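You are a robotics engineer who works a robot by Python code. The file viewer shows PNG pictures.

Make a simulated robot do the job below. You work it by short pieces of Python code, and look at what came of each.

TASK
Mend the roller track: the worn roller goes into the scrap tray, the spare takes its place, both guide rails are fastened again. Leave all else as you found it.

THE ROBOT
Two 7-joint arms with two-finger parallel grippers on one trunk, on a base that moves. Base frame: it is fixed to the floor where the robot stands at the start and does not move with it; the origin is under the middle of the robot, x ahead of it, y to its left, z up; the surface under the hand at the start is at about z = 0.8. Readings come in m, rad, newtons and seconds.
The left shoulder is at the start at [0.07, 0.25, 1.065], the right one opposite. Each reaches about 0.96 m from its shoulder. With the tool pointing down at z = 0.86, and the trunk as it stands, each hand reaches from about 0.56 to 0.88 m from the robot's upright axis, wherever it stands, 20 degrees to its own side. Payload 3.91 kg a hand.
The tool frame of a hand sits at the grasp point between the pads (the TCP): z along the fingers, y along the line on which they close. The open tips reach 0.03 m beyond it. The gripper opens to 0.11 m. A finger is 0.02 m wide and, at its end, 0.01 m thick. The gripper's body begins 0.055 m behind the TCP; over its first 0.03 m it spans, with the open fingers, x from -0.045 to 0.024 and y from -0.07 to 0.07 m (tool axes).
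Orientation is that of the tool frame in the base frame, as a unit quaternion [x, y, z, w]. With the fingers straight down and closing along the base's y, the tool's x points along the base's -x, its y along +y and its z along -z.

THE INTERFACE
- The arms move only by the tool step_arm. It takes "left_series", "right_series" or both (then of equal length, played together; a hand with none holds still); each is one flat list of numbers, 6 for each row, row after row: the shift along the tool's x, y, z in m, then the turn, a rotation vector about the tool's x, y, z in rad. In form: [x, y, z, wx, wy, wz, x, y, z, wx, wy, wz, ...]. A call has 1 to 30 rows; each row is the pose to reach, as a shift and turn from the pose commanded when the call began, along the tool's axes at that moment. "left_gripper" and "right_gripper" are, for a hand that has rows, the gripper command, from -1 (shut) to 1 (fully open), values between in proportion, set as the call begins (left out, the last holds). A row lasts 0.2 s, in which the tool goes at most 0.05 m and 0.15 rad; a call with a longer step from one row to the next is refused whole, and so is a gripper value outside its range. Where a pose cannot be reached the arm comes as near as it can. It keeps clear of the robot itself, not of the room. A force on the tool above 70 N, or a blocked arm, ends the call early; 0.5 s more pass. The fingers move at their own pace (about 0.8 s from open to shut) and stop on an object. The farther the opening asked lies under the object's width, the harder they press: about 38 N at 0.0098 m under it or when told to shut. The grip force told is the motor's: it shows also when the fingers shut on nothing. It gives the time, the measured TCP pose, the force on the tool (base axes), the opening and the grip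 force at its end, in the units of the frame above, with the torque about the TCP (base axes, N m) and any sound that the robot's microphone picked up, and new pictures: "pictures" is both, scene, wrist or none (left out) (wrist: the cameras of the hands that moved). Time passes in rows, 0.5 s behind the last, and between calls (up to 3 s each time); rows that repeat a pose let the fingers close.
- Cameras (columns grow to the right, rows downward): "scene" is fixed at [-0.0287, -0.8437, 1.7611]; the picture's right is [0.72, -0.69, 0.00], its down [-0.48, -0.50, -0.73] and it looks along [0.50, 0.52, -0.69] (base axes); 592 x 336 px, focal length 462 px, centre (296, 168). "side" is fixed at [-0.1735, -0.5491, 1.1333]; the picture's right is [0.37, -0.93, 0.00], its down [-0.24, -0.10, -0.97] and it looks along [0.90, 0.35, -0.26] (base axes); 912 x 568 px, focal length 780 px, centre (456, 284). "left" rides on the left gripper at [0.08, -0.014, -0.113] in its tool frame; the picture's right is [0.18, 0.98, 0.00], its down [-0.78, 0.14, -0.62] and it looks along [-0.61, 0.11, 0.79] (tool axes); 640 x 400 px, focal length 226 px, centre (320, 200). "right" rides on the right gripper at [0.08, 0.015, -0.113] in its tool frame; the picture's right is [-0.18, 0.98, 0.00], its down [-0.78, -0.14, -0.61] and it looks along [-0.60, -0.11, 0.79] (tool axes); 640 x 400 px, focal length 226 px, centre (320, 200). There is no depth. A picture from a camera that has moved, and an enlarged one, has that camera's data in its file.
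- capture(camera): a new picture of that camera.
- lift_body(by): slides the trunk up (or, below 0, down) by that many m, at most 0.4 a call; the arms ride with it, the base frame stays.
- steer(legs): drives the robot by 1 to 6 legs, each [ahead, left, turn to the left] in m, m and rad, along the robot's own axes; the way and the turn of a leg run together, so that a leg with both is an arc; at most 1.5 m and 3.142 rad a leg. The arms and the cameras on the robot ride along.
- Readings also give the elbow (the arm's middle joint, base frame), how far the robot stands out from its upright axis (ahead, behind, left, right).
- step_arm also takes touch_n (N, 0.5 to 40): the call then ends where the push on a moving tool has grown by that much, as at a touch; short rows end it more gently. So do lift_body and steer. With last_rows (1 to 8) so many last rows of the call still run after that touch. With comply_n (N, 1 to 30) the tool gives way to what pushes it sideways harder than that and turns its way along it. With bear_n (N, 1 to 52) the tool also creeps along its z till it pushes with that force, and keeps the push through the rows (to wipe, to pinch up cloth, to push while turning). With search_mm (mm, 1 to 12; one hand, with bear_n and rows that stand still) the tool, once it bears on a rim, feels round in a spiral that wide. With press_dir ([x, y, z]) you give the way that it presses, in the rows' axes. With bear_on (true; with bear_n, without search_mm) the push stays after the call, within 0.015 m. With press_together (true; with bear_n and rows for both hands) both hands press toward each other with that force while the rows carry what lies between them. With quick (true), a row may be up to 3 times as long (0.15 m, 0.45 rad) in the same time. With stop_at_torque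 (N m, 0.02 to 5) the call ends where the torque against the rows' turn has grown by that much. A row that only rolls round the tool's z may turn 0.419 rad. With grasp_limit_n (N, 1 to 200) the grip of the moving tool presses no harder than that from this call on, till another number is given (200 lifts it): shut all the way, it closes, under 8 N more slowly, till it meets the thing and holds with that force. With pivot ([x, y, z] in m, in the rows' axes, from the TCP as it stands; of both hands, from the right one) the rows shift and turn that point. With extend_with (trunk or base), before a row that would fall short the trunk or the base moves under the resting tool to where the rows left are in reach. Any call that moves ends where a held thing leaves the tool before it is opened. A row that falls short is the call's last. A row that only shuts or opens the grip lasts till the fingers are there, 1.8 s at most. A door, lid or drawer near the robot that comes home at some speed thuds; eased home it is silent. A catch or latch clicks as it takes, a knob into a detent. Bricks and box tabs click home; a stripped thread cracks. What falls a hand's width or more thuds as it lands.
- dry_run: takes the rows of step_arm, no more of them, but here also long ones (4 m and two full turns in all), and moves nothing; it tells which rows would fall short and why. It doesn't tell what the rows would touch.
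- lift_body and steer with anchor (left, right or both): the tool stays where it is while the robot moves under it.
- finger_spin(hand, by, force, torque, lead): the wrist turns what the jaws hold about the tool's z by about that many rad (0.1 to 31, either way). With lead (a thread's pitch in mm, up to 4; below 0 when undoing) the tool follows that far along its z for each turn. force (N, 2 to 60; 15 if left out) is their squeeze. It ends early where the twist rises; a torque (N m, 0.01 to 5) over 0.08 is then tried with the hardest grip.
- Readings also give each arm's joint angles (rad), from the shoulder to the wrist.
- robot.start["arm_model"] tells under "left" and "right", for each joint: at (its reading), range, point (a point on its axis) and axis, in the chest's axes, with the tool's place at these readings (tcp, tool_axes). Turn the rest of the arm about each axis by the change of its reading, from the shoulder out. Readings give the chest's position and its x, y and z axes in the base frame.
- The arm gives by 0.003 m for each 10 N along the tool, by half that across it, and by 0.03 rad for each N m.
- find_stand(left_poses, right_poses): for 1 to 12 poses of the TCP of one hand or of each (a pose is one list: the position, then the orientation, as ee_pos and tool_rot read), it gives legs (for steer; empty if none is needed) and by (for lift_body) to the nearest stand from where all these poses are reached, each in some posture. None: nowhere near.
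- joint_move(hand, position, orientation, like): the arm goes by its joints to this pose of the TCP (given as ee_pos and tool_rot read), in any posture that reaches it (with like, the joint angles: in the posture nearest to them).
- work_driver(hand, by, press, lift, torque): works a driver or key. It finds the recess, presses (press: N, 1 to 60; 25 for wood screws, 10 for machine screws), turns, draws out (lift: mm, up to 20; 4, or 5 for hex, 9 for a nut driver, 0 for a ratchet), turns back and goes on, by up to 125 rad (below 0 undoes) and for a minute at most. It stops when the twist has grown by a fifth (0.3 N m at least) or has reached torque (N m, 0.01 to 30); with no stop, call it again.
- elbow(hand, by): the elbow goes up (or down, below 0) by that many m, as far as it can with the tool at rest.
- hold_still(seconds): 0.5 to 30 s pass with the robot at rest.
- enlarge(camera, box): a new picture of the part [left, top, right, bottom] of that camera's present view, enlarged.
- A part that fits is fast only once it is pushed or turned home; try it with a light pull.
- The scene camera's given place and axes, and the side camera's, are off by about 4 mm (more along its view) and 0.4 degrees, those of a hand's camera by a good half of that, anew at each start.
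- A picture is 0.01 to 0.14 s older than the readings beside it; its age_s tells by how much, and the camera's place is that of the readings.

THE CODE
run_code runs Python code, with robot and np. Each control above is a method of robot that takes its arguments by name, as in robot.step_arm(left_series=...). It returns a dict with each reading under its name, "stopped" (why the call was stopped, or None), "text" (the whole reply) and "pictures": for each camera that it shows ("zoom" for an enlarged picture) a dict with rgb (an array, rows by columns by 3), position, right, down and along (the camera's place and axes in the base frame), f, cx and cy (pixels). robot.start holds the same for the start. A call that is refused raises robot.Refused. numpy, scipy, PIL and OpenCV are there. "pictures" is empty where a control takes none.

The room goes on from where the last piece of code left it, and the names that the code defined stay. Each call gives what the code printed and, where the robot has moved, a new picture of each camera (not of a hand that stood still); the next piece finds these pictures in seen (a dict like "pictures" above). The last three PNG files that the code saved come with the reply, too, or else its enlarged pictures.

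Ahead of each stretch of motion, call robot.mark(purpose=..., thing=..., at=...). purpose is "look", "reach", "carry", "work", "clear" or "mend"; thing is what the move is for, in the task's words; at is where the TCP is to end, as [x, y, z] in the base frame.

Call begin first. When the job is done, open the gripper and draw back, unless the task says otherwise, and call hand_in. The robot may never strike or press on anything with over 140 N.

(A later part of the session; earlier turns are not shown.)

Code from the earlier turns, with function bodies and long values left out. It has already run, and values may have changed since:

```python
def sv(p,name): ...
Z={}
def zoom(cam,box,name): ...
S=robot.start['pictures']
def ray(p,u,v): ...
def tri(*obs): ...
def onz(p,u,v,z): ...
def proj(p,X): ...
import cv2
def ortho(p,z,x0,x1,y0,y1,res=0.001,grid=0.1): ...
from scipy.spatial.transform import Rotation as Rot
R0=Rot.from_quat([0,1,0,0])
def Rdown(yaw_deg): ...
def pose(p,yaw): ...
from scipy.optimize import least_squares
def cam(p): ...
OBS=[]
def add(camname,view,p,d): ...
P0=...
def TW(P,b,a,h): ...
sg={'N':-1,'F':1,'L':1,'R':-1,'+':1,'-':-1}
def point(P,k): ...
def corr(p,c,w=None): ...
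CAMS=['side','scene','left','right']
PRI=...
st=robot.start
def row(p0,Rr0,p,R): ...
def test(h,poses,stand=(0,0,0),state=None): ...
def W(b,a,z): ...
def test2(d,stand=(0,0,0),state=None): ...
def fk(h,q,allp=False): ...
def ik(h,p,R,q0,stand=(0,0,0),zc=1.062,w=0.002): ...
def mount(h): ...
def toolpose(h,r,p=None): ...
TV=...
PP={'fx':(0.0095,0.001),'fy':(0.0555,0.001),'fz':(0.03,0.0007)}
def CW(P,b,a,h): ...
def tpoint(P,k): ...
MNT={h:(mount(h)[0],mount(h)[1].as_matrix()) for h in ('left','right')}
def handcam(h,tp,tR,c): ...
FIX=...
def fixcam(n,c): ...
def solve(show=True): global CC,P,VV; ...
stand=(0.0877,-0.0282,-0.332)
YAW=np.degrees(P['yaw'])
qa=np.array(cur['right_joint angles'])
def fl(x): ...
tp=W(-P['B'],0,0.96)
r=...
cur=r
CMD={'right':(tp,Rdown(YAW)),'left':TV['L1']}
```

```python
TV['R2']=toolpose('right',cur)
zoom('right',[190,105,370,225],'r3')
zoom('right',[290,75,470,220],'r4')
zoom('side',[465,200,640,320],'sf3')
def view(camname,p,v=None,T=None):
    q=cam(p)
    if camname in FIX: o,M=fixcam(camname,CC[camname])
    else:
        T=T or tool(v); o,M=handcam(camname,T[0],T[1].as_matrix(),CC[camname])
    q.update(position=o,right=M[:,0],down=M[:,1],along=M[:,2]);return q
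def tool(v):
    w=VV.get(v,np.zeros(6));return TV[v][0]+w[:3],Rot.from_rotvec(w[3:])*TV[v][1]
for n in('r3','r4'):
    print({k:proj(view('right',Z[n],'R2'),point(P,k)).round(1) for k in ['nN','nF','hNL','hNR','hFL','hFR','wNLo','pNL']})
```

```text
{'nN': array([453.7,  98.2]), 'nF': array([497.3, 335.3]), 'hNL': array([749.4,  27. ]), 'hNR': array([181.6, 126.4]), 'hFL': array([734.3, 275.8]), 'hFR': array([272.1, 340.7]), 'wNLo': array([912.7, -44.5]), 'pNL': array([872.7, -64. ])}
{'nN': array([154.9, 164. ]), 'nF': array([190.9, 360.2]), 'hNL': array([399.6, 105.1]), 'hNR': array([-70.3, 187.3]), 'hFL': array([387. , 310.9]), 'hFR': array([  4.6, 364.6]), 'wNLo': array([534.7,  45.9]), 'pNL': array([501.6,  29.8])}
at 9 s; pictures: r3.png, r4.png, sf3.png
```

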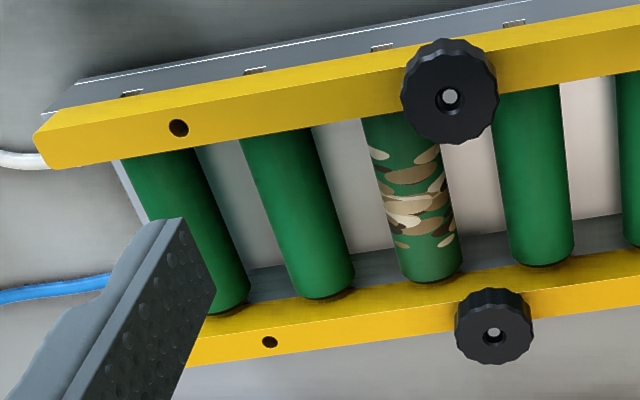

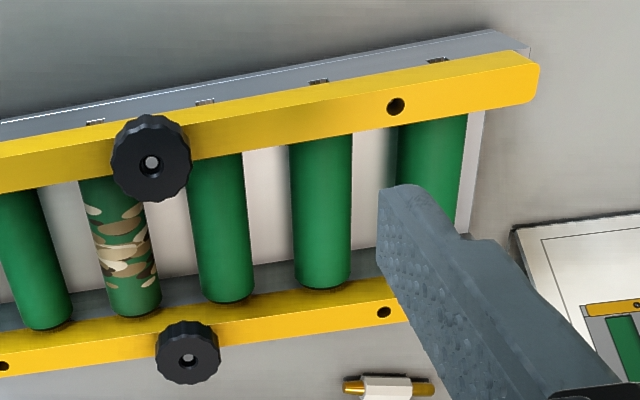

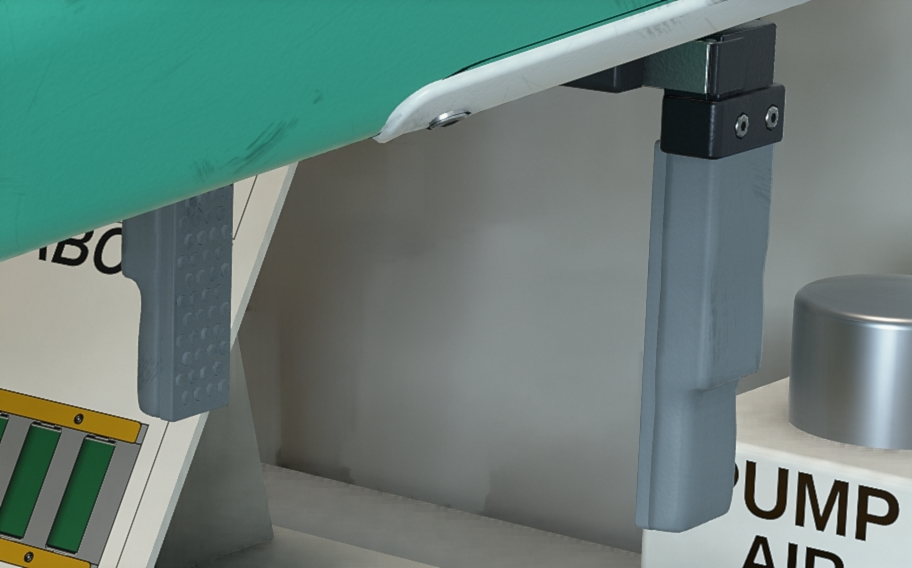

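```python
add('right','R2',Z['r3'],{'nN':(450,99),'nF':(494,335),'hNR':(179,128),'hFR':(269.5,342)})
add('right','R2',Z['r4'],{'nN':(151.5,165),'nF':(188,360),'hNL':(395.5,106.5),'hFL':(383.5,312)})
add('side','R2',Z['sf3'],{'f++':(173,421),'f-+':(229,404),'f+-':(636,526)})
solve()
YAW=np.degrees(P['yaw'])
def toT(X):
    d=np.array(X)-TW(P,0,0,0);c,s=np.cos(P['yaw']),np.sin(P['yaw']);return np.array([c*d[0]+s*d[1],-s*d[0]+c*d[1],X[2]])
def onb(p,u,v,b):
    o,d=ray(p,u,v);n=np.array([np.cos(P['yaw']),np.sin(P['yaw']),0]);return toT(o+d*((TW(P,b,0,0)-o)@n)/(d@n))
def ona(p,u,v,a):
    o,d=ray(p,u,v);n=np.array([-np.sin(P['yaw']),np.cos(P['yaw']),0]);return toT(o+d*((TW(P,0,a,0)-o)@n)/(d@n))
v=view('side',Z['s2']);dist=(point(P,'nN')-v['position'])@v['along']
print('mm/px',dist/v['f']*1000,'nut dia',172*dist/v['f'],'hub',122*dist/v['f'],'hole',48*dist/v['f'],'knurl h',60*dist/v['f']/0.93,'rail hole',39*dist/v['f'],'axle',29*dist/v['f'])
v=view('right',Z['r3'],'R2')
for uv in [(382,200),(451,190),(502,180),(566,172),(268,205),(334,196)]: print(toT(onz(v,*uv,P['z']+P['Hs']+0.0025)))
```

```text
{'x': '0.5630±0.0006', 'y': '-0.3768±0.0005', 'z': '0.8032±0.0009', 'yaw': '-0.3369±0.0014', 'B': '0.0429±0.0001', 'P': '0.0840±0.0002', 'Hr': '0.0494±0.0004', 'Hn': '0.0642±0.0004', 'W': '0.0487±0.0001', 'Wi': '0.0373±0.0002', 'L': '0.1348±0.0003', 'Hw': '0.0313±0.0004', 'Hb': '0.0052±0.0004', 'Hs': '0.0244±0.0004', 'pitch': '0.0420±0.0001', 's': '0.0036±0.0000', 'cx': '0.6194±0.0009', 'cy': '-0.0936±0.0009', 'cyaw': '-0.3658±0.0029', 'cW': '0.0487±0.0002', 'cWi': '0.0376±0.0002', 'cL': '0.0218±0.0001', 'cH': '0.0215±0.0002', 'cz': '0.8007±0.0009', 'tx': '0.0241±0.0004', 'tz': '-0.0648±0.0008', 'tA': '0.0459±0.0002', 'tB': '0.0252±0.0001', 'fx': '0.0097±0.0002', 'fy': '0.0560±0.0002',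 'fz': '0.0298±0.0007'}
{'side': array([-0.002 , -0.0031,  0.0011,  0.0006, -0.0015, -0.0023]), 'scene': array([-0.0009, -0.001 ,  0.0042, -0.0027, -0.0016, -0.0035]), 'left': array([ 0.0006,  0.0002, -0.0006,  0.001 ,  0.0001, -0.0025]), 'right': array([ 0.0006, -0.0028,  0.003 , -0.    , -0.0017, -0.0021])}
{'L0': array([-0.0001,  0.0002,  0.0003, -0.0012, -0.0002, -0.0001]), 'L1': array([ 0.0001, -0.0002, -0.0003,  0.0008,  0.0004,  0.0006]), 'R0': array([ 0.0003, -0.0008, -0.0003,  0.    , -0.0002, -0.0011]), 'R1': array([-0.0003,  0.0001, -0.    , -0.0006, -0.0001,  0.0003]), 'R2': array([-0.    ,  0.0004,  0.0002,  0.0008,  0.0002,  0.0001])}
rms 0.5670436738158087
right R1 nN [2.0101 0.1244]
mm/px 0.1627305364816415 nut dia 0.02798965227484234 hub 0.019853125450760265 hole 0.007811065751118792 knurl h 0.010498744289138162 rail hole 0.006346490922784019 axle 0.004719185557967603
[ 0.0041 -0.0334  0.83  ]
[ 0.0045 -0.0083  0.83  ]
[0.0037 0.01   0.83  ]
[0.0046 0.0325 0.83  ]
[-0.0011 -0.0743  0.83  ]
[-0.0005 -0.0499  0.83  ]
at 9 s; pictures: none, as the robot has not moved
```

```python
from scipy.spatial.transform import Slerp
def G(gap): return float(np.clip(gap/0.055-1,-1,1))
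def plan(start,wps,v=0.035,w=0.12,rad=0.03,n=None,nmin=2):
    pts=[np.array(start[0],float)]+[np.array(p,float) for p,_ in wps];Rs=[start[1]]+[R for _,R in wps]
    # dense polyline with rounded corners, u = waypoint index
    D=[(pts[0],0.)]
    for i in range(1,len(pts)-1):
        a,b,c=pts[i-1:i+2];la,lc=np.linalg.norm(b-a),np.linalg.norm(c-b)
        ri=rad[i-1] if hasattr(rad,'__len__') else rad
        ra=min(ri,la*(0.5 if i>1 else 1));rc=min(ri,lc*(0.5 if i<len(pts)-2 else 1))
        A=b+(a-b)*ra/max(la,1e-9);C=b+(c-b)*rc/max(lc,1e-9)
        for t in np.linspace(0,1,12):
            D.append(((1-t)**2*A+2*t*(1-t)*b+t*t*C,(1-t)**2*(i-ra/max(la,1e-9))+2*t*(1-t)*i+t*t*(i+rc/max(lc,1e-9))))
    D.append((pts[-1],len(pts)-1.))
    sl=Slerp(np.arange(len(pts)),Rot.concatenate(Rs));X=np.array([d[0] for d in D]);U=np.clip([d[1] for d in D],0,len(pts)-1)
    RR=sl(U);cost=np.maximum(np.linalg.norm(np.diff(X,axis=0),axis=1)/v,(RR[:-1].inv()*RR[1:]).magnitude()/w)+1e-9
    s=np.r_[0,np.cumsum(cost)]
    if n is None: n=max(nmin,int(np.ceil(s[-1]+1.6)))
    k=np.arange(n)+.5;sp=np.minimum(1,np.minimum(k/1.2,(n-k)/2.0));t=np.cumsum(sp)/sp.sum()*s[-1]
    return [(np.array([np.interp(x,s,X[:,j]) for j in range(3)]),sl(min(np.interp(x,s,U),len(pts)-1))) for x in t]
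def rep(r,h):
    p=np.array(r[h+'_ee_pos']);R=Rot.from_quat(r[h+'_tool_rot']);e=(R*R0.inv()).as_euler('zyx',degrees=True)
    print(h,'t',r['clock'],'pos',p,'T',toT(p),'yaw-Y %.2f tilt %.2f %.2f'%(e[0]-YAW,e[1],e[2]),'F',r[h+'_contact_force'],'M',r[h+'_ft_torque'],'gap',r[h+'_finger_gap'],'grip',r[h+'_grasp_force'],'stop',r['stopped'])
    for l in r['text'].split('\n'):
        if not l.startswith(('left_','right_','clock','trunk','robot x','stands','chest')): print('   |',l)
def go(d,grip={},hold=0,dry=False,v=0.035,w=0.12,rad=0.03,nmin=2,**kw):
    global cur
    n=max(len(plan(CMD[h],wp,v,w,rad,nmin=nmin)) for h,wp in d.items());a={}
    for h,wp in d.items():
        pl=plan(CMD[h],wp,v,w,rad,n=n);pl+=[pl[-1]]*hold
        a[h+'_series']=fl(sum([row(*CMD[h],p,R) for p,R in pl],[]))
    t=robot.dry_run(**a)['text']
    if dry or 'every row' not in t: print(n,'rows;',t);return None
    for h,g in grip.items(): a[h+'_gripper']=G(g)
    r=robot.step_arm(**a,**kw);cur=r
    for h,wp in d.items():
        CMD[h]=(np.array(wp[-1][0],float),wp[-1][1]) if not r['stopped'] else toolpose(h,r)
        rep(r,h);print('   err mm',(toolpose(h,r)[0]-wp[-1][0])*1000)
    return r
RN=Rdown(YAW)
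go({'right':[(W(-P['B'],0,0.8855),RN)]},grip={'right':0.038},v=0.025)
zoom('side',[470,300,622,395],'a');zoom('right',[240,130,400,230],'b')
```

```text
right t 10.1 pos [ 0.5209 -0.3631  0.8845] T [-0.0443 -0.001   0.8845] yaw-Y 0.19 tilt 0.19 0.26 F [-0.7, 0.4, 0.3] M [0.02, 0.03, -0.01] gap 0.038 grip 0.0 stop None
   | right joints allow a turn about the tool's z of: [1.745, -4.189]
   err mm [-1.2396 -0.0626 -0.0846]
at 10 s; pictures: scene, right, side, a.png, b.png
```

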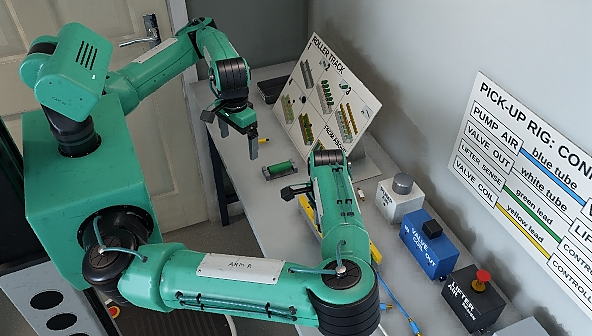

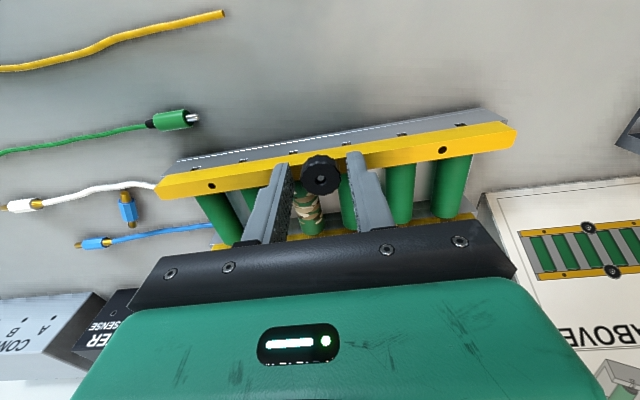

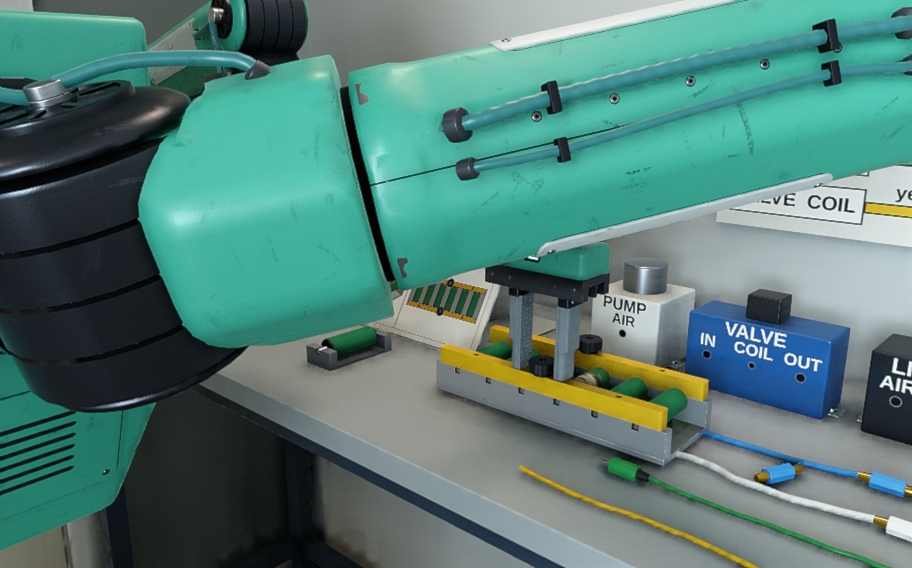

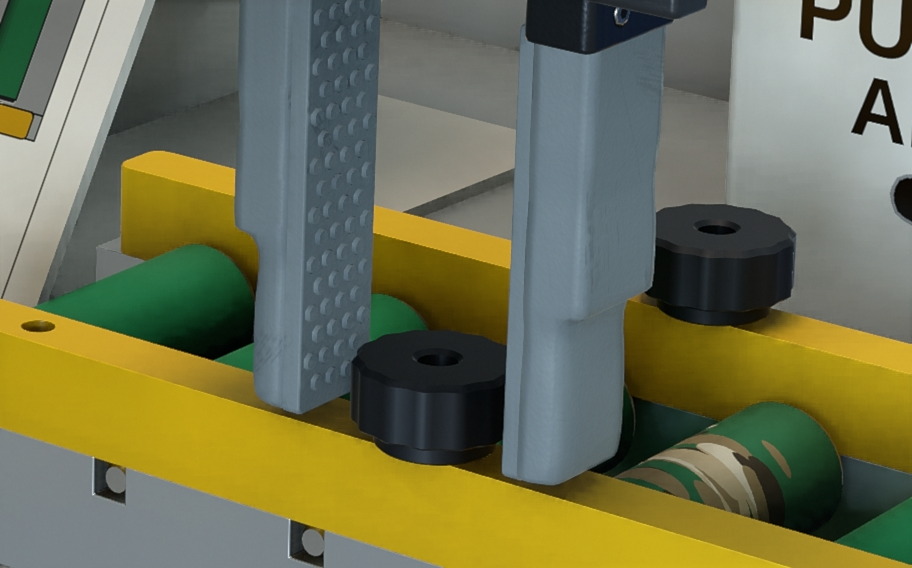

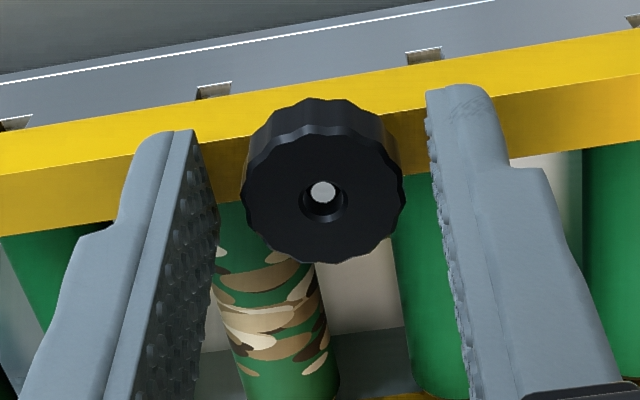

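```python
def tpoint(P,k):
    if k[0]=='t': return np.array([P['tx'],sg[k[2]]*P[k[:2]],P['tz']])
    gap=float(k[4:]) if len(k)>3 else 0.11
    return np.array([sg[k[1]]*P['fx'],sg[k[2]]*(P['fy']-0.055+gap/2),P['fz']])
TV['R3']=toolpose('right',cur)
add('right','R3',Z['b'],{'nN':(323,199),'s3-':(197,87),'s3+':(231,81),'s2-':(406,52),'s2+':(441,46),'f+-@0.038':(193,129),'f++@0.038':(426,91)})
add('side','R3',Z['a'],{'f++@0.038':(301,414),'f+-@0.038':(502,474)})
def blob(p,uv,rad=16,thr=None):
    im=p['rgb'].astype(float)[...,0];u,v=int(uv[0]),int(uv[1])
    if u-rad<0 or v-rad<0 or u+rad>=im.shape[1] or v+rad>=im.shape[0]: return None
    sub=im[v-rad:v+rad+1,u-rad:u+rad+1];t=thr or (np.median(sub)*0.7)
    n,lab,stt,cen=cv2.connectedComponentsWithStats((sub<t).astype('u1'))
    if n<2: return None
    i=1+np.argmin(np.linalg.norm(cen[1:]-rad,axis=1));return cen[i]+[u-rad+.5,v-rad+.5],stt[i,4]
def zoomat(camname,X,name=None,half=None,T=None):
    p=robot.capture(camera=camname)['pictures'][camname]
    if camname not in FIX and T is None: T=toolpose(camname,cur)
    u,v=proj(view(camname,p,T=T),X);H,Wd=p['rgb'].shape[:2];hw=half or Wd/12;hh=hw*H/Wd
    u=np.clip(u,hw,Wd-hw);v=np.clip(v,hh,H-hh)
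    z=robot.enlarge(camera=camname,box=[int(u-hw),int(v-hh),int(u+hw),int(v+hh)])['pictures']['zoom']
    if name: sv(z,name+'.png');Z[name]=z
    return z,view(camname,z,T=T)
def autoholes(h,vid,keys):
    for k in keys:
        z,vw=zoomat(h,point(P,k),T=tool(vid));uv=proj(vw,point(P,k));b=blob(z,uv,36);print(k,uv,b)
        if b is not None and np.linalg.norm(b[0]-uv)<20: add(h,vid,z,{k:b[0]})
autoholes('right','R3',['hNL','hNR'])
solve();YAW=np.degrees(P['yaw'])
tp,tR=tool('R3');print('nut top in tool',tR.inv().apply(point(P,'nN')-tp)*1000, 'cmd-true',(CMD['right'][0]-tp)*1000)
```

```text
hNL [323.9254 202.4904] (array([325.8713, 200.5366]), np.int32(2047))
hNR [322.8257 204.363 ] (array([324.8884, 202.5255]), np.int32(1452))
{'x': '0.5631±0.0004', 'y': '-0.3767±0.0004', 'z': '0.8030±0.0009', 'yaw': '-0.3367±0.0013', 'B': '0.0429±0.0001', 'P': '0.0841±0.0002', 'Hr': '0.0494±0.0004', 'Hn': '0.0642±0.0004', 'W': '0.0487±0.0001', 'Wi': '0.0373±0.0002', 'L': '0.1348±0.0003', 'Hw': '0.0313±0.0004', 'Hb': '0.0052±0.0004', 'Hs': '0.0244±0.0004', 'pitch': '0.0420±0.0001', 's': '0.0036±0.0000', 'cx': '0.6194±0.0008', 'cy': '-0.0934±0.0008', 'cyaw': '-0.3656±0.0028', 'cW': '0.0487±0.0002', 'cWi': '0.0376±0.0002', 'cL': '0.0218±0.0001', 'cH': '0.0215±0.0002', 'cz': '0.8006±0.0008', 'tx': '0.0240±0.0004', 'tz': '-0.0648±0.0007', 'tA': '0.0460±0.0001', 'tB': '0.0252±0.0001', 'fx': '0.0098±0.0002', 'fy': '0.0560±0.0002', 'fz': '0.0298±0.0007'}
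{'side': array([-0.0019, -0.0031,  0.001 ,  0.0006, -0.0017, -0.0023]), 'scene': array([-0.0008, -0.001 ,  0.004 , -0.0027, -0.0017, -0.0036]), 'left': array([ 0.0007,  0.0002, -0.0005,  0.0011,  0.0003, -0.0026]), 'right': array([ 0.0006, -0.0027,  0.0031,  0.0002, -0.0016, -0.0022])}
{'L0': array([-0.0001,  0.0002,  0.0003, -0.0012, -0.0002, -0.0001]), 'L1': array([ 0.0001, -0.0002, -0.0003,  0.0008,  0.0004,  0.0006]), 'R0': array([ 0.0003, -0.0008, -0.0003, -0.    , -0.0002, -0.0011]), 'R1': array([-0.0004,  0.0001, -0.0001, -0.0006, -0.    ,  0.0003]), 'R2': array([-0.    ,  0.0005,  0.0001,  0.0009,  0.0002,  0.0002]), 'R3': array([ 0.0001, -0.0001,  0.0001, -0.0002,  0.0001, -0.0001])}
rms 0.5606026498777663
nut top in tool [-1.1604  0.6507 18.355 ] cmd-true [ 1.1713  0.2069 -0.0302]
at 10 s; pictures: 066_zoom.png, 068_zoom.png
```

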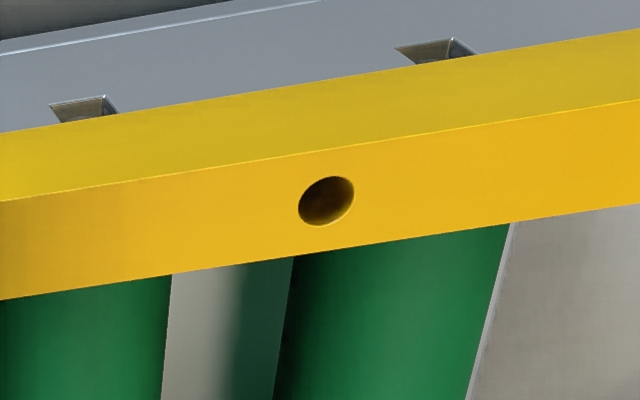

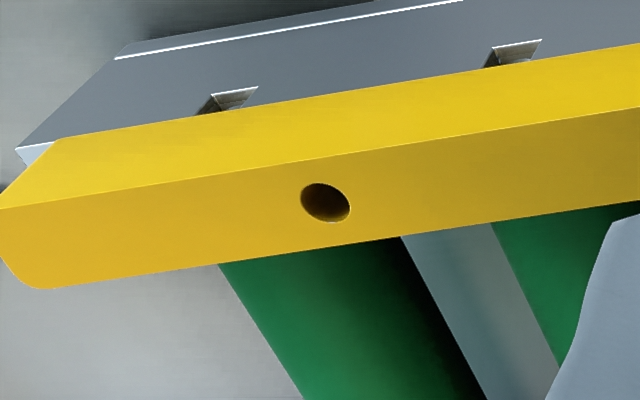

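```python
RN=Rdown(YAW)
CMD['right']=tool('R3')
go({'right':[(W(-P['B'],0,0.8855),RN)]},grip={'right':0.022},nmin=3)
robot.mark(purpose='work',thing='thumb nut of the near guide rail',at=fl(W(-P['B'],0,0.895)))
r=robot.finger_spin(hand='right',by=-6.28,force=25,torque=0.6,lead=-1.0);cur=r;rep(r,'right')
zoom('side',[470,300,622,395],'a');zoom('right',[240,130,400,230],'b')
```

```text
right t 10.8 pos [ 0.5211 -0.3627  0.8842] T [-0.0443 -0.0007  0.8842] yaw-Y 0.18 tilt 0.11 0.02 F [-3.5, 0.1, 0.6] M [0.09, 0.01, -0.01] gap 0.0273 grip 18.2 stop None
   | right joints allow a turn about the tool's z of: [1.745, -4.189]
   err mm [-0.7667  0.6925 -0.5328]
right t 22.5 pos [ 0.5236 -0.3627  0.8868] T [-0.0419  0.0002  0.8868] yaw-Y 179.84 tilt -0.23 -0.04 F [0.8, 0.6, 0.4] M [-0.01, 0.02, -0.03] gap 0.0421 grip 0.0 stop None
   | fingers rolled: -6.283
   | strokes: 3
at 23 s; pictures: scene, right, side, a.png, b.png
```

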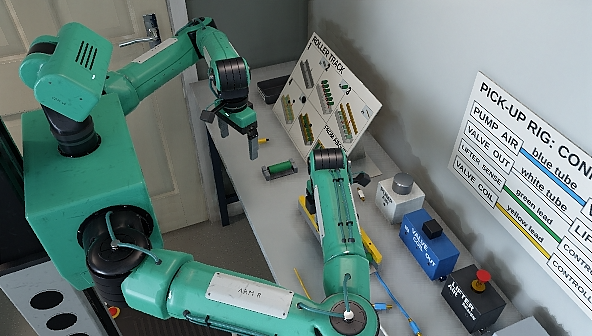

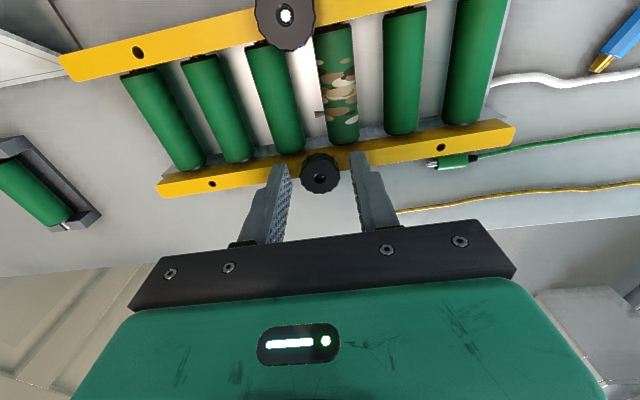

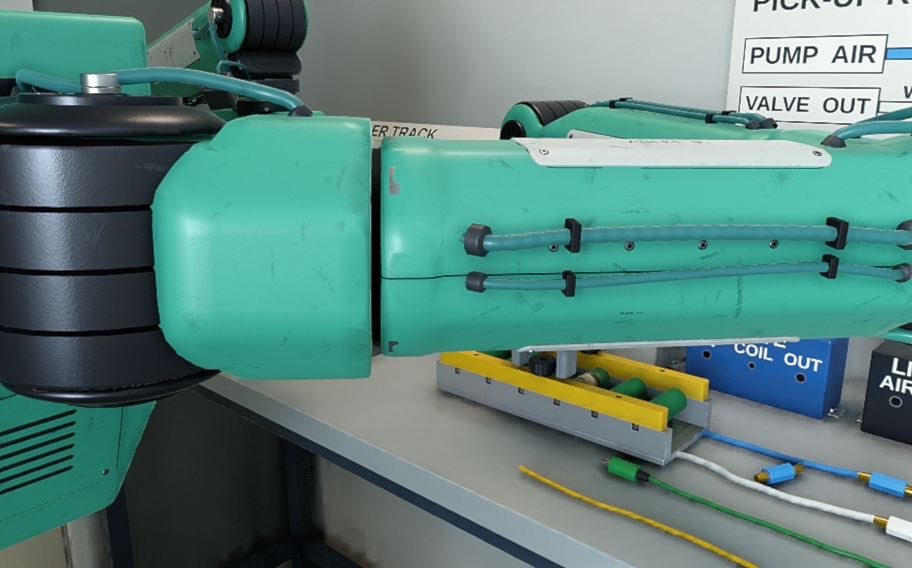

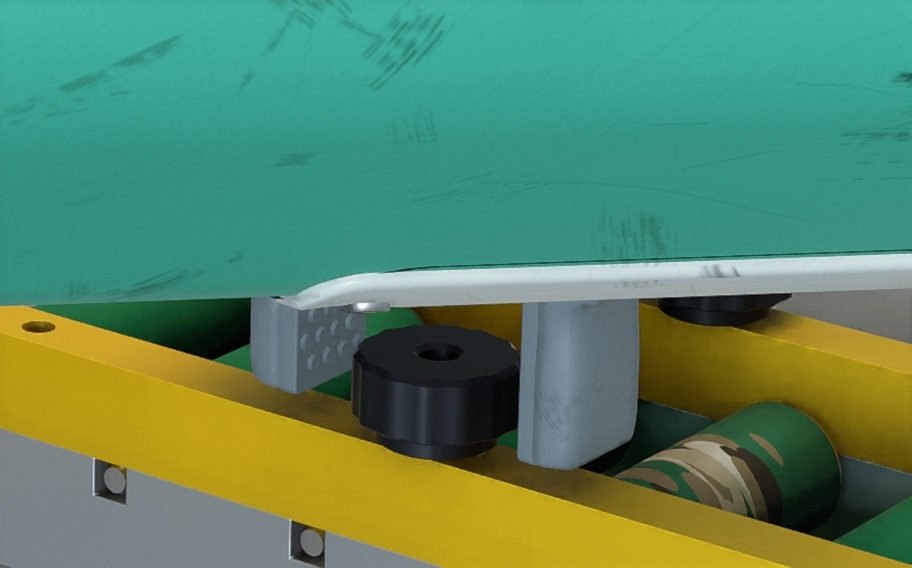

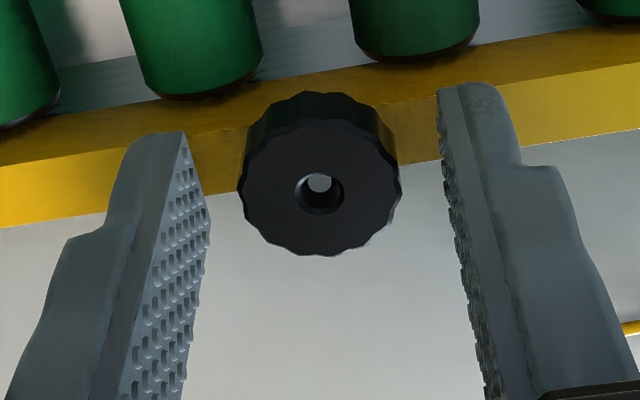

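```python
TV['R4']=toolpose('right',cur)
autoholes('right','R4',['hNL','hNR'])
z,vw=zoomat('right',point(P,'hFL'),half=90,T=tool('R4'));uv=proj(vw,point(P,'hFL'));b=blob(z,uv,36);print(uv,b)
if b: add('right','R4',z,{'hFL':b[0]})
solve();YAW=np.degrees(P['yaw'])
tp,tR=tool('R4');print('nut top in tool',tR.inv().apply(point(P,'nN')+[0,0,.001]-tp)*1000)
print(cur['text'])
```

```text
hNL [321.3395 202.4237] (array([319.1646, 193.8299]), np.int32(1440))
hNR [322.2583 204.9919] (array([322.8768, 193.6483]), np.int32(2057))
[322.8599 198.0177] (array([320.1553, 187.7876]), np.int32(1471))
{'x': '0.5635±0.0003', 'y': '-0.3769±0.0003', 'z': '0.8027±0.0008', 'yaw': '-0.3369±0.0013', 'B': '0.0430±0.0001', 'P': '0.0841±0.0002', 'Hr': '0.0494±0.0004', 'Hn': '0.0642±0.0004', 'W': '0.0488±0.0001', 'Wi': '0.0373±0.0002', 'L': '0.1349±0.0003', 'Hw': '0.0313±0.0004', 'Hb': '0.0052±0.0004', 'Hs': '0.0244±0.0004', 'pitch': '0.0421±0.0001', 's': '0.0036±0.0000', 'cx': '0.6200±0.0007', 'cy': '-0.0934±0.0007', 'cyaw': '-0.3657±0.0028', 'cW': '0.0488±0.0002', 'cWi': '0.0376±0.0002', 'cL': '0.0218±0.0001', 'cH': '0.0215±0.0002', 'cz': '0.8003±0.0008', 'tx': '0.0238±0.0003', 'tz': '-0.0647±0.0007', 'tA': '0.0460±0.0001', 'tB': '0.0252±0.0001', 'fx': '0.0097±0.0002', 'fy': '0.0559±0.0002', 'fz': '0.0298±0.0007'}
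{'side': array([-0.002 , -0.003 ,  0.0009,  0.0005, -0.0013, -0.0024]), 'scene': array([-0.0008, -0.001 ,  0.0036, -0.0027, -0.0015, -0.0036]), 'left': array([ 0.0007,  0.0004, -0.0003,  0.0009,  0.0003, -0.0025]), 'right': array([ 0.0006, -0.0026,  0.0032,  0.0002, -0.0016, -0.002 ])}
{'L0': array([-0.0001,  0.0002,  0.0003, -0.0012, -0.0002, -0.0001]), 'L1': array([ 0.0001, -0.0001, -0.0003,  0.0008,  0.0004,  0.0006]), 'R0': array([ 0.0003, -0.0009, -0.0003, -0.0003, -0.0003, -0.0012]), 'R1': array([-0.0003,  0.    , -0.0001, -0.0008, -0.    ,  0.0002]), 'R2': array([ 0.0001,  0.0004,  0.    ,  0.001 , -0.0001,  0.0002]), 'R3': array([ 0.0003, -0.0002, -0.    , -0.0002, -0.    , -0.    ]), 'R4': array([-0.0004,  0.0003,  0.0003, -0.0004,  0.    , -0.    ])}
rms 0.5604494037711754
nut top in tool [-0.7108  0.2676 19.5509]
clock: 22.5
left_ee_pos: [0.4934, -0.0798, 0.9966]
left_tool_rot: [0.002, 1.0, -0.001, 0.002]
left_contact_force: [-0.7, 0.1, -0.3]
left_mean force: [0.06, 0.32, -0.14]
left_ft_torque: [0.01, -0.04, 0.01]
left_finger_gap: 0.11
left_grasp_force: 0.2
left_joint angles: [1.651, 0.552, -1.274, 2.206, -1.316, 1.801, -1.117]
left_elbow: [0.626, 0.2516, 1.0989]
right_ee_pos: [0.5236, -0.3627, 0.8868]
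right_tool_rot: [0.986, -0.169, 0.002, 0.0]
right_contact_force: [0.8, 0.6, 0.4]
right_mean force: [-0.26, 0.09, -1.75]
right_ft_torque: [-0.01, 0.02, -0.03]
right_finger_gap: 0.0421
right_grasp_force: 0.0
right_joint angles: [1.543, 0.768, -1.497, 1.997, 1.567, -1.625, -1.909]
right_elbow: [0.2703, -0.637, 1.0587]
trunk travel left (down, up): [-0.5, 0.44]
robot x, y, heading: [0.0876, -0.0281, -0.331]
stands out: [0.626, 0.29, 0.519, 0.585]
chest position: [0.0912, -0.0316, 1.0655]
chest axes: [[0.945, -0.327, -0.0038], [0.327, 0.945, 0.0003], [0.0034, -0.0015, 1.0]]
fingers rolled: -6.283
strokes: 3
at 23 s; pictures: 078_zoom.png, 080_zoom.png, 082_zoom.png
```

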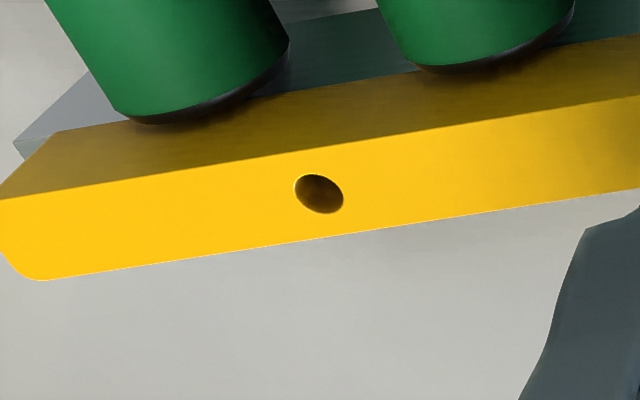

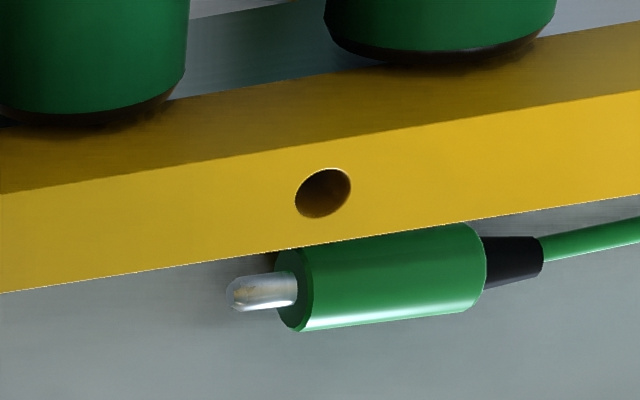

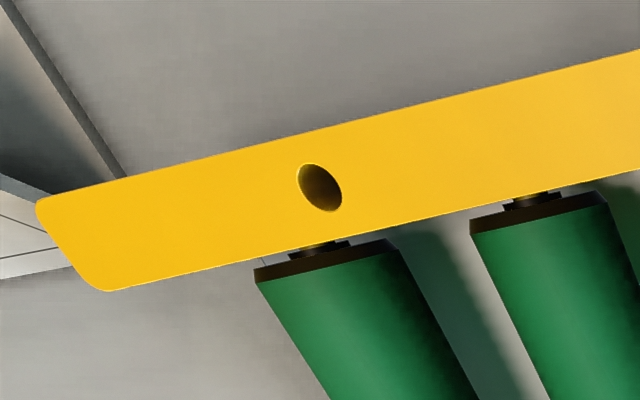

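```python
r=robot.finger_spin(hand='right',by=-25.1,force=20,lead=-1.0);cur=r;rep(r,'right')
zoom('side',[470,300,622,395],'a');zoom('right',[240,130,400,230],'b')
```

```text
right t 52.7 pos [ 0.5245 -0.3624  0.8938] T [-0.0416  0.0007  0.8938] yaw-Y -139.61 tilt -0.16 0.38 F [0.6, -0.8, -0.2] M [-0.03, -0.05, 0.01] gap 0.0273 grip 19.3 stop it has come off its thread and is still held
   | fingers rolled: -13.265
   | strokes: 5
   | stopped: it has come off its thread and is still held
at 53 s; pictures: scene, right, side, a.png, b.png
```

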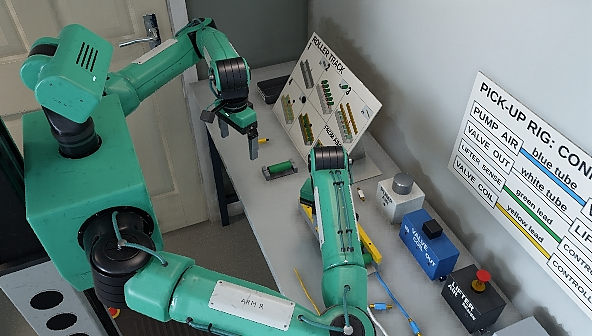

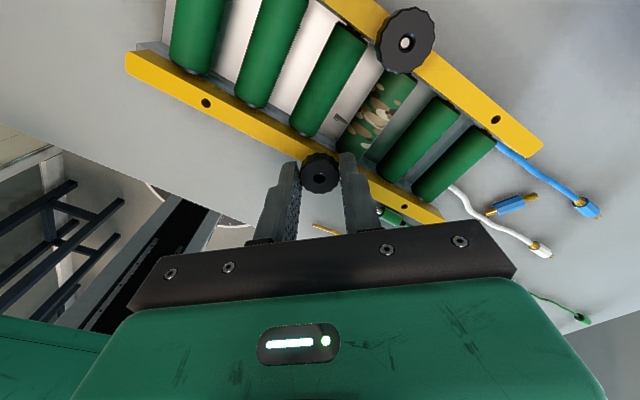

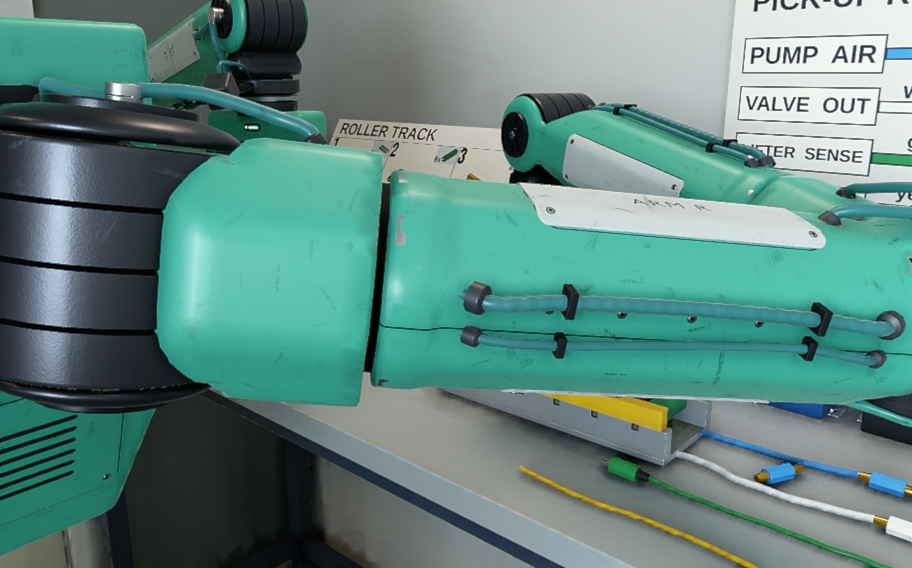

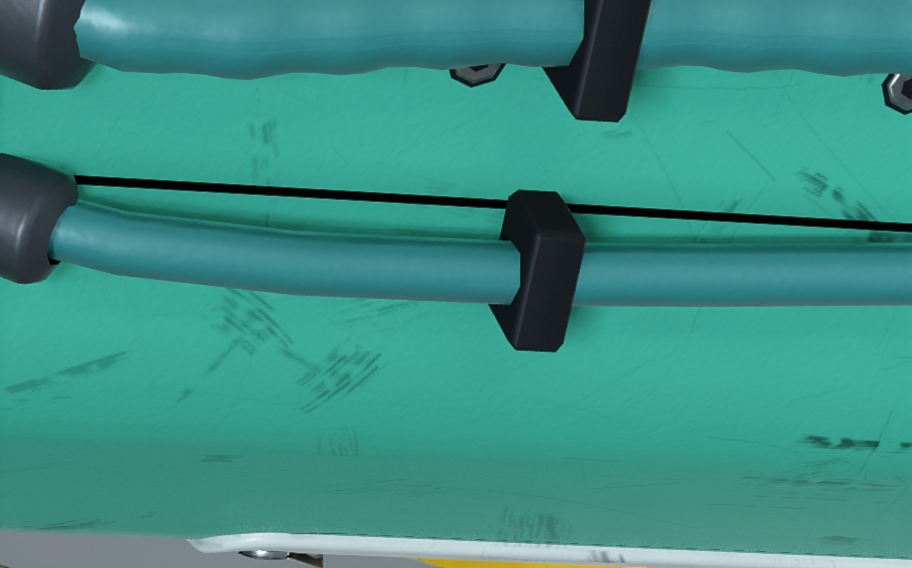

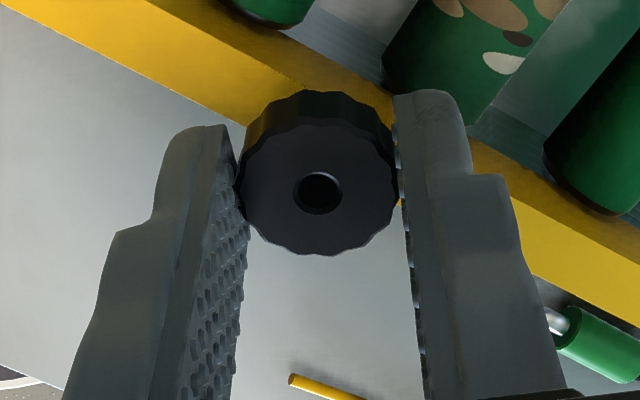

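```python
TV['R5']=toolpose('right',cur)
v=view('right',S['right'],'R0')
for n,uv in {'edge':(330,68),'edge2':(520,106),'yellow end':(366,121),'green tip':(320,155)}.items(): print(n,toT(onz(v,*uv,0.802)))
v=view('left',S['left'],'L0')
for n,uv in {'edge':(200,3),'edge2':(410,143)}.items(): print(n,toT(onz(v,*uv,0.8)))
print('cradle',toT(CW(P,0,0,0)))
print(cur['right_joint angles'],cur['right_elbow'])
def intool(h,p,u,v,z):
    q=view(h,p,T=(np.zeros(3),Rot.identity()));return onz(q,u,v,z)
print([intool('right',Z['b'],318,193,z)*1000 for z in(0.0185,0.0195,0.0205)])
autoholes('right','R5',['hNL','hNR','hFR'])
```

```text
edge [-0.1906 -0.1013  0.802 ]
edge2 [-0.187   0.1419  0.802 ]
yellow end [-0.1386 -0.0437  0.802 ]
green tip [-0.0809 -0.0955  0.802 ]
edge [-0.1875  0.101   0.8   ]
edge2 [-0.1804  0.3986  0.8   ]
cradle [-0.0405  0.2862  0.8003]
[1.401, 0.749, -1.297, 1.993, 1.52, -1.758, -2.62] [0.2785, -0.6304, 1.0174]
[array([ 0.1353,  0.0664, 18.5   ]), array([-0.4899, -0.0518, 19.5   ]), array([-1.1152, -0.1701, 20.5   ])]
hNL [323.1586 202.7084] (array([320.6368, 198.1264]), np.int32(2500))
hNR [322.1625 203.6378] (array([322.459 , 201.5037]), np.int32(1072))
hFR [323.1985 201.4673] (array([324.3076, 195.0908]), np.int32(2380))
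at 53 s; pictures: 089_zoom.png, 091_zoom.png, 093_zoom.png
```

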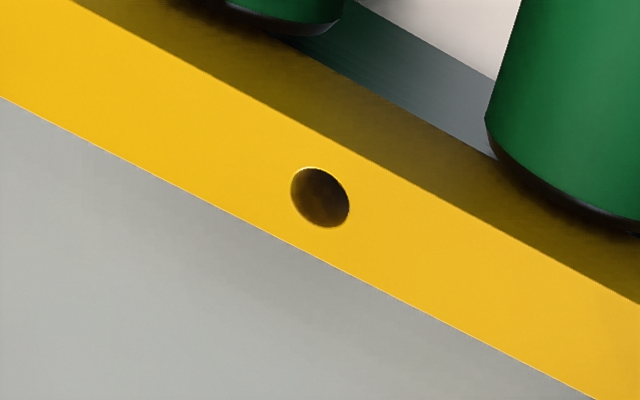

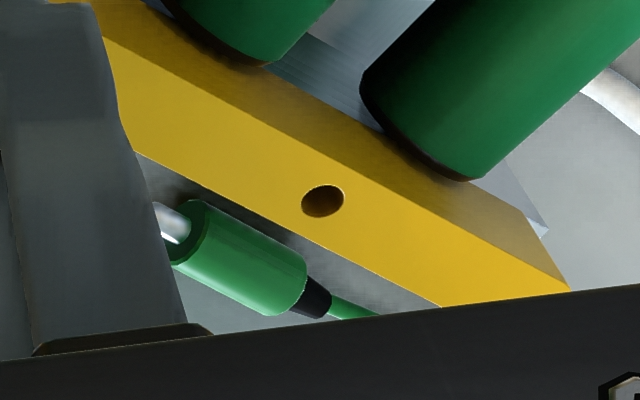

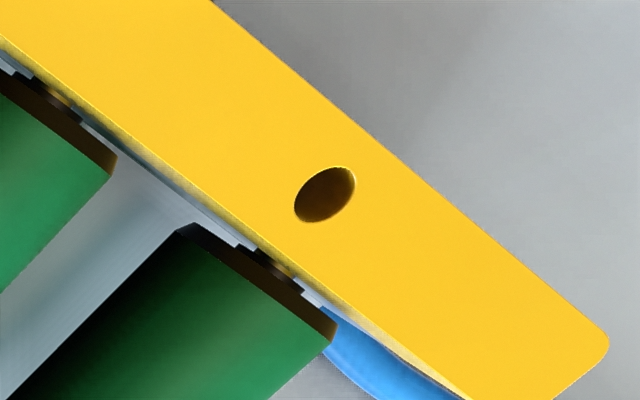

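```python
OBS[:]=[o for o in OBS if not(o[1]=='R5')]
CMD['right']=TV['R5']
NUT1=W(-0.138,0.015,0.8347);RN1=Rdown(YAW+135)
robot.mark(purpose='carry',thing='thumb nut of the near guide rail',at=fl(NUT1))
p,R=CMD['right']
def up(p,dz): return np.array(p)+[0,0,dz]
r=go({'right':[(up(p,0.028),Rdown(YAW+215)),(up(NUT1,0.075),Rdown(YAW+155)),(up(NUT1,0.004),RN1)]},rad=[0.016,0.04],v=0.025)
if r and not r['stopped']:
    go({'right':[(up(NUT1,-0.003),RN1)]},nmin=4,touch_n=3)
zoom('right',[240,130,400,230],'b')
```

```text
right t 56.3 pos [ 0.4368 -0.3178  0.8371] T [-0.1391  0.0138  0.8371] yaw-Y 135.19 tilt 0.04 0.16 F [0.8, 0.0, -0.3] M [-0.01, -0.02, 0.0] gap 0.0268 grip 36.6 stop None
   | right joints allow a turn about the tool's z of: [3.84, -2.094]
   err mm [-0.9502 -0.6171 -0.5639]
right t 57.6 pos [ 0.4374 -0.3179  0.8357] T [-0.1385  0.0139  0.8357] yaw-Y 135.19 tilt 0.00 -0.00 F [0.8, 0.2, -0.1] M [-0.02, -0.04, 0.0] gap 0.0268 grip 36.6 stop stopped in row 4 (right hand): the force on the tool changed by as much as was asked; the commanded pose now lies on the row's line, as far along as the tool got
   | right joints allow a turn about the tool's z of: [4.014, -2.094]
   | stopped in row 4 (right hand): the force on the tool changed by as much as was asked; the commanded pose now lies on the row's line, as far along as the tool got
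   err mm [-1.0464 -0.6457  3.9808]
at 58 s; pictures: scene, right, side, b.png
```

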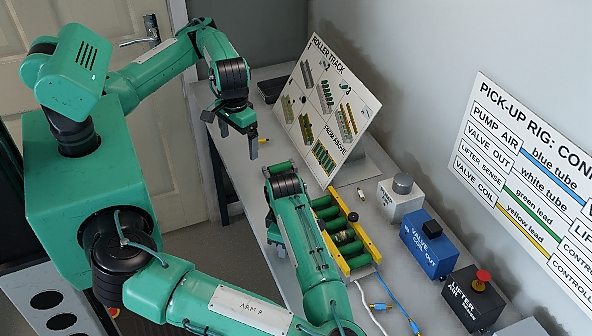

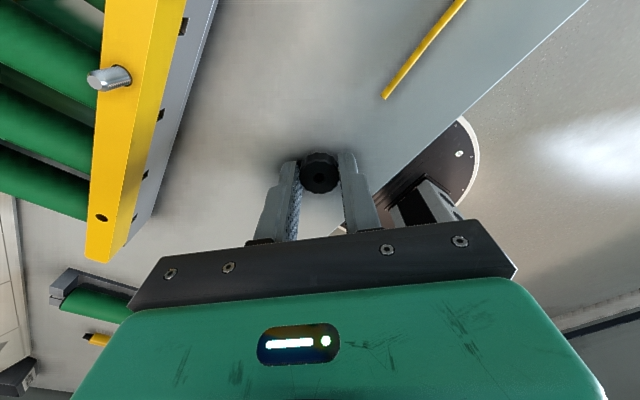

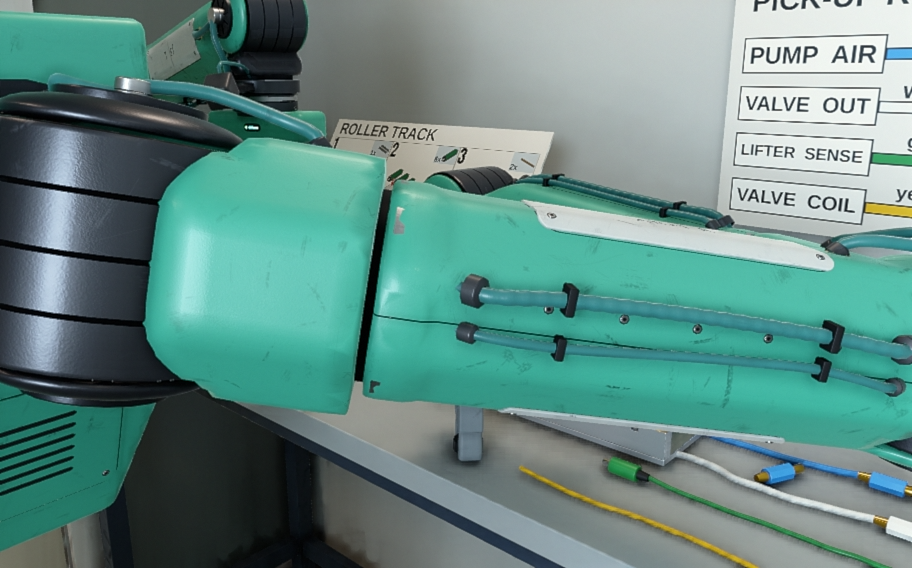

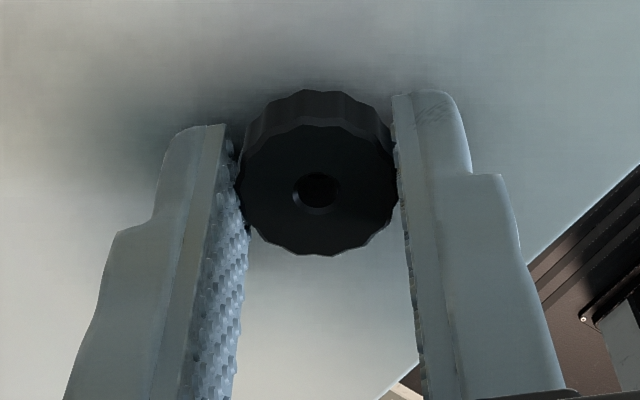

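```python
N1=toolpose('right',cur)
def grip(h,gap,n=1,**kw):
    global cur
    r=robot.step_arm(**{h+'_series':[0.0]*6*n,h+'_gripper':G(gap)},**kw);cur=r;rep(r,h);return r
robot.mark(purpose='clear',thing='thumb nut of the near guide rail',at=fl(up(N1[0],0.08)))
grip('right',0.039)
zoom('right',[240,130,400,230],'n1')
robot.mark(purpose='reach',thing='thumb nut of the far guide rail',at=fl(W(P['B'],0,0.885)))
go({'right':[(up(N1[0],0.09),Rdown(YAW+100)),(W(P['B'],0,0.925),Rdown(YAW+10)),(W(P['B'],0,0.885),Rdown(YAW))]},rad=[0.04,0.02],v=0.025)
TV['R6']=toolpose('right',cur)
autoholes('right','R6',['hFL','hFR'])
zoom('right',[240,130,400,230],'b');print(cur['right_elbow'])
```

```text
right t 58.1 pos [ 0.4374 -0.3178  0.8358] T [-0.1386  0.014   0.8358] yaw-Y 135.19 tilt 0.04 0.16 F [-0.2, -0.7, -0.3] M [-0.02, 0.0, 0.01] gap 0.0386 grip 0.0 stop None
   | right joints allow a turn about the tool's z of: [4.014, -2.094]
right t 62.9 pos [ 0.6036 -0.3919  0.8825] T [ 0.0428 -0.001   0.8825] yaw-Y -0.15 tilt 0.02 -0.11 F [0.7, 0.6, -0.5] M [0.0, -0.03, -0.03] gap 0.0386 grip 0.0 stop None
   | right joints allow a turn about the tool's z of: [1.92, -4.014]
   err mm [ 0.0421 -0.2571 -2.1592]
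hFL [322.1996 205.0554] (array([327.9521, 202.0405]), np.int32(2159))
hFR [323.865  204.3627] (array([324.2297, 203.4383]), np.int32(1491))
[0.31, -0.6116, 1.024]
at 63 s; pictures: scene, right, side, n1.png, b.png
```

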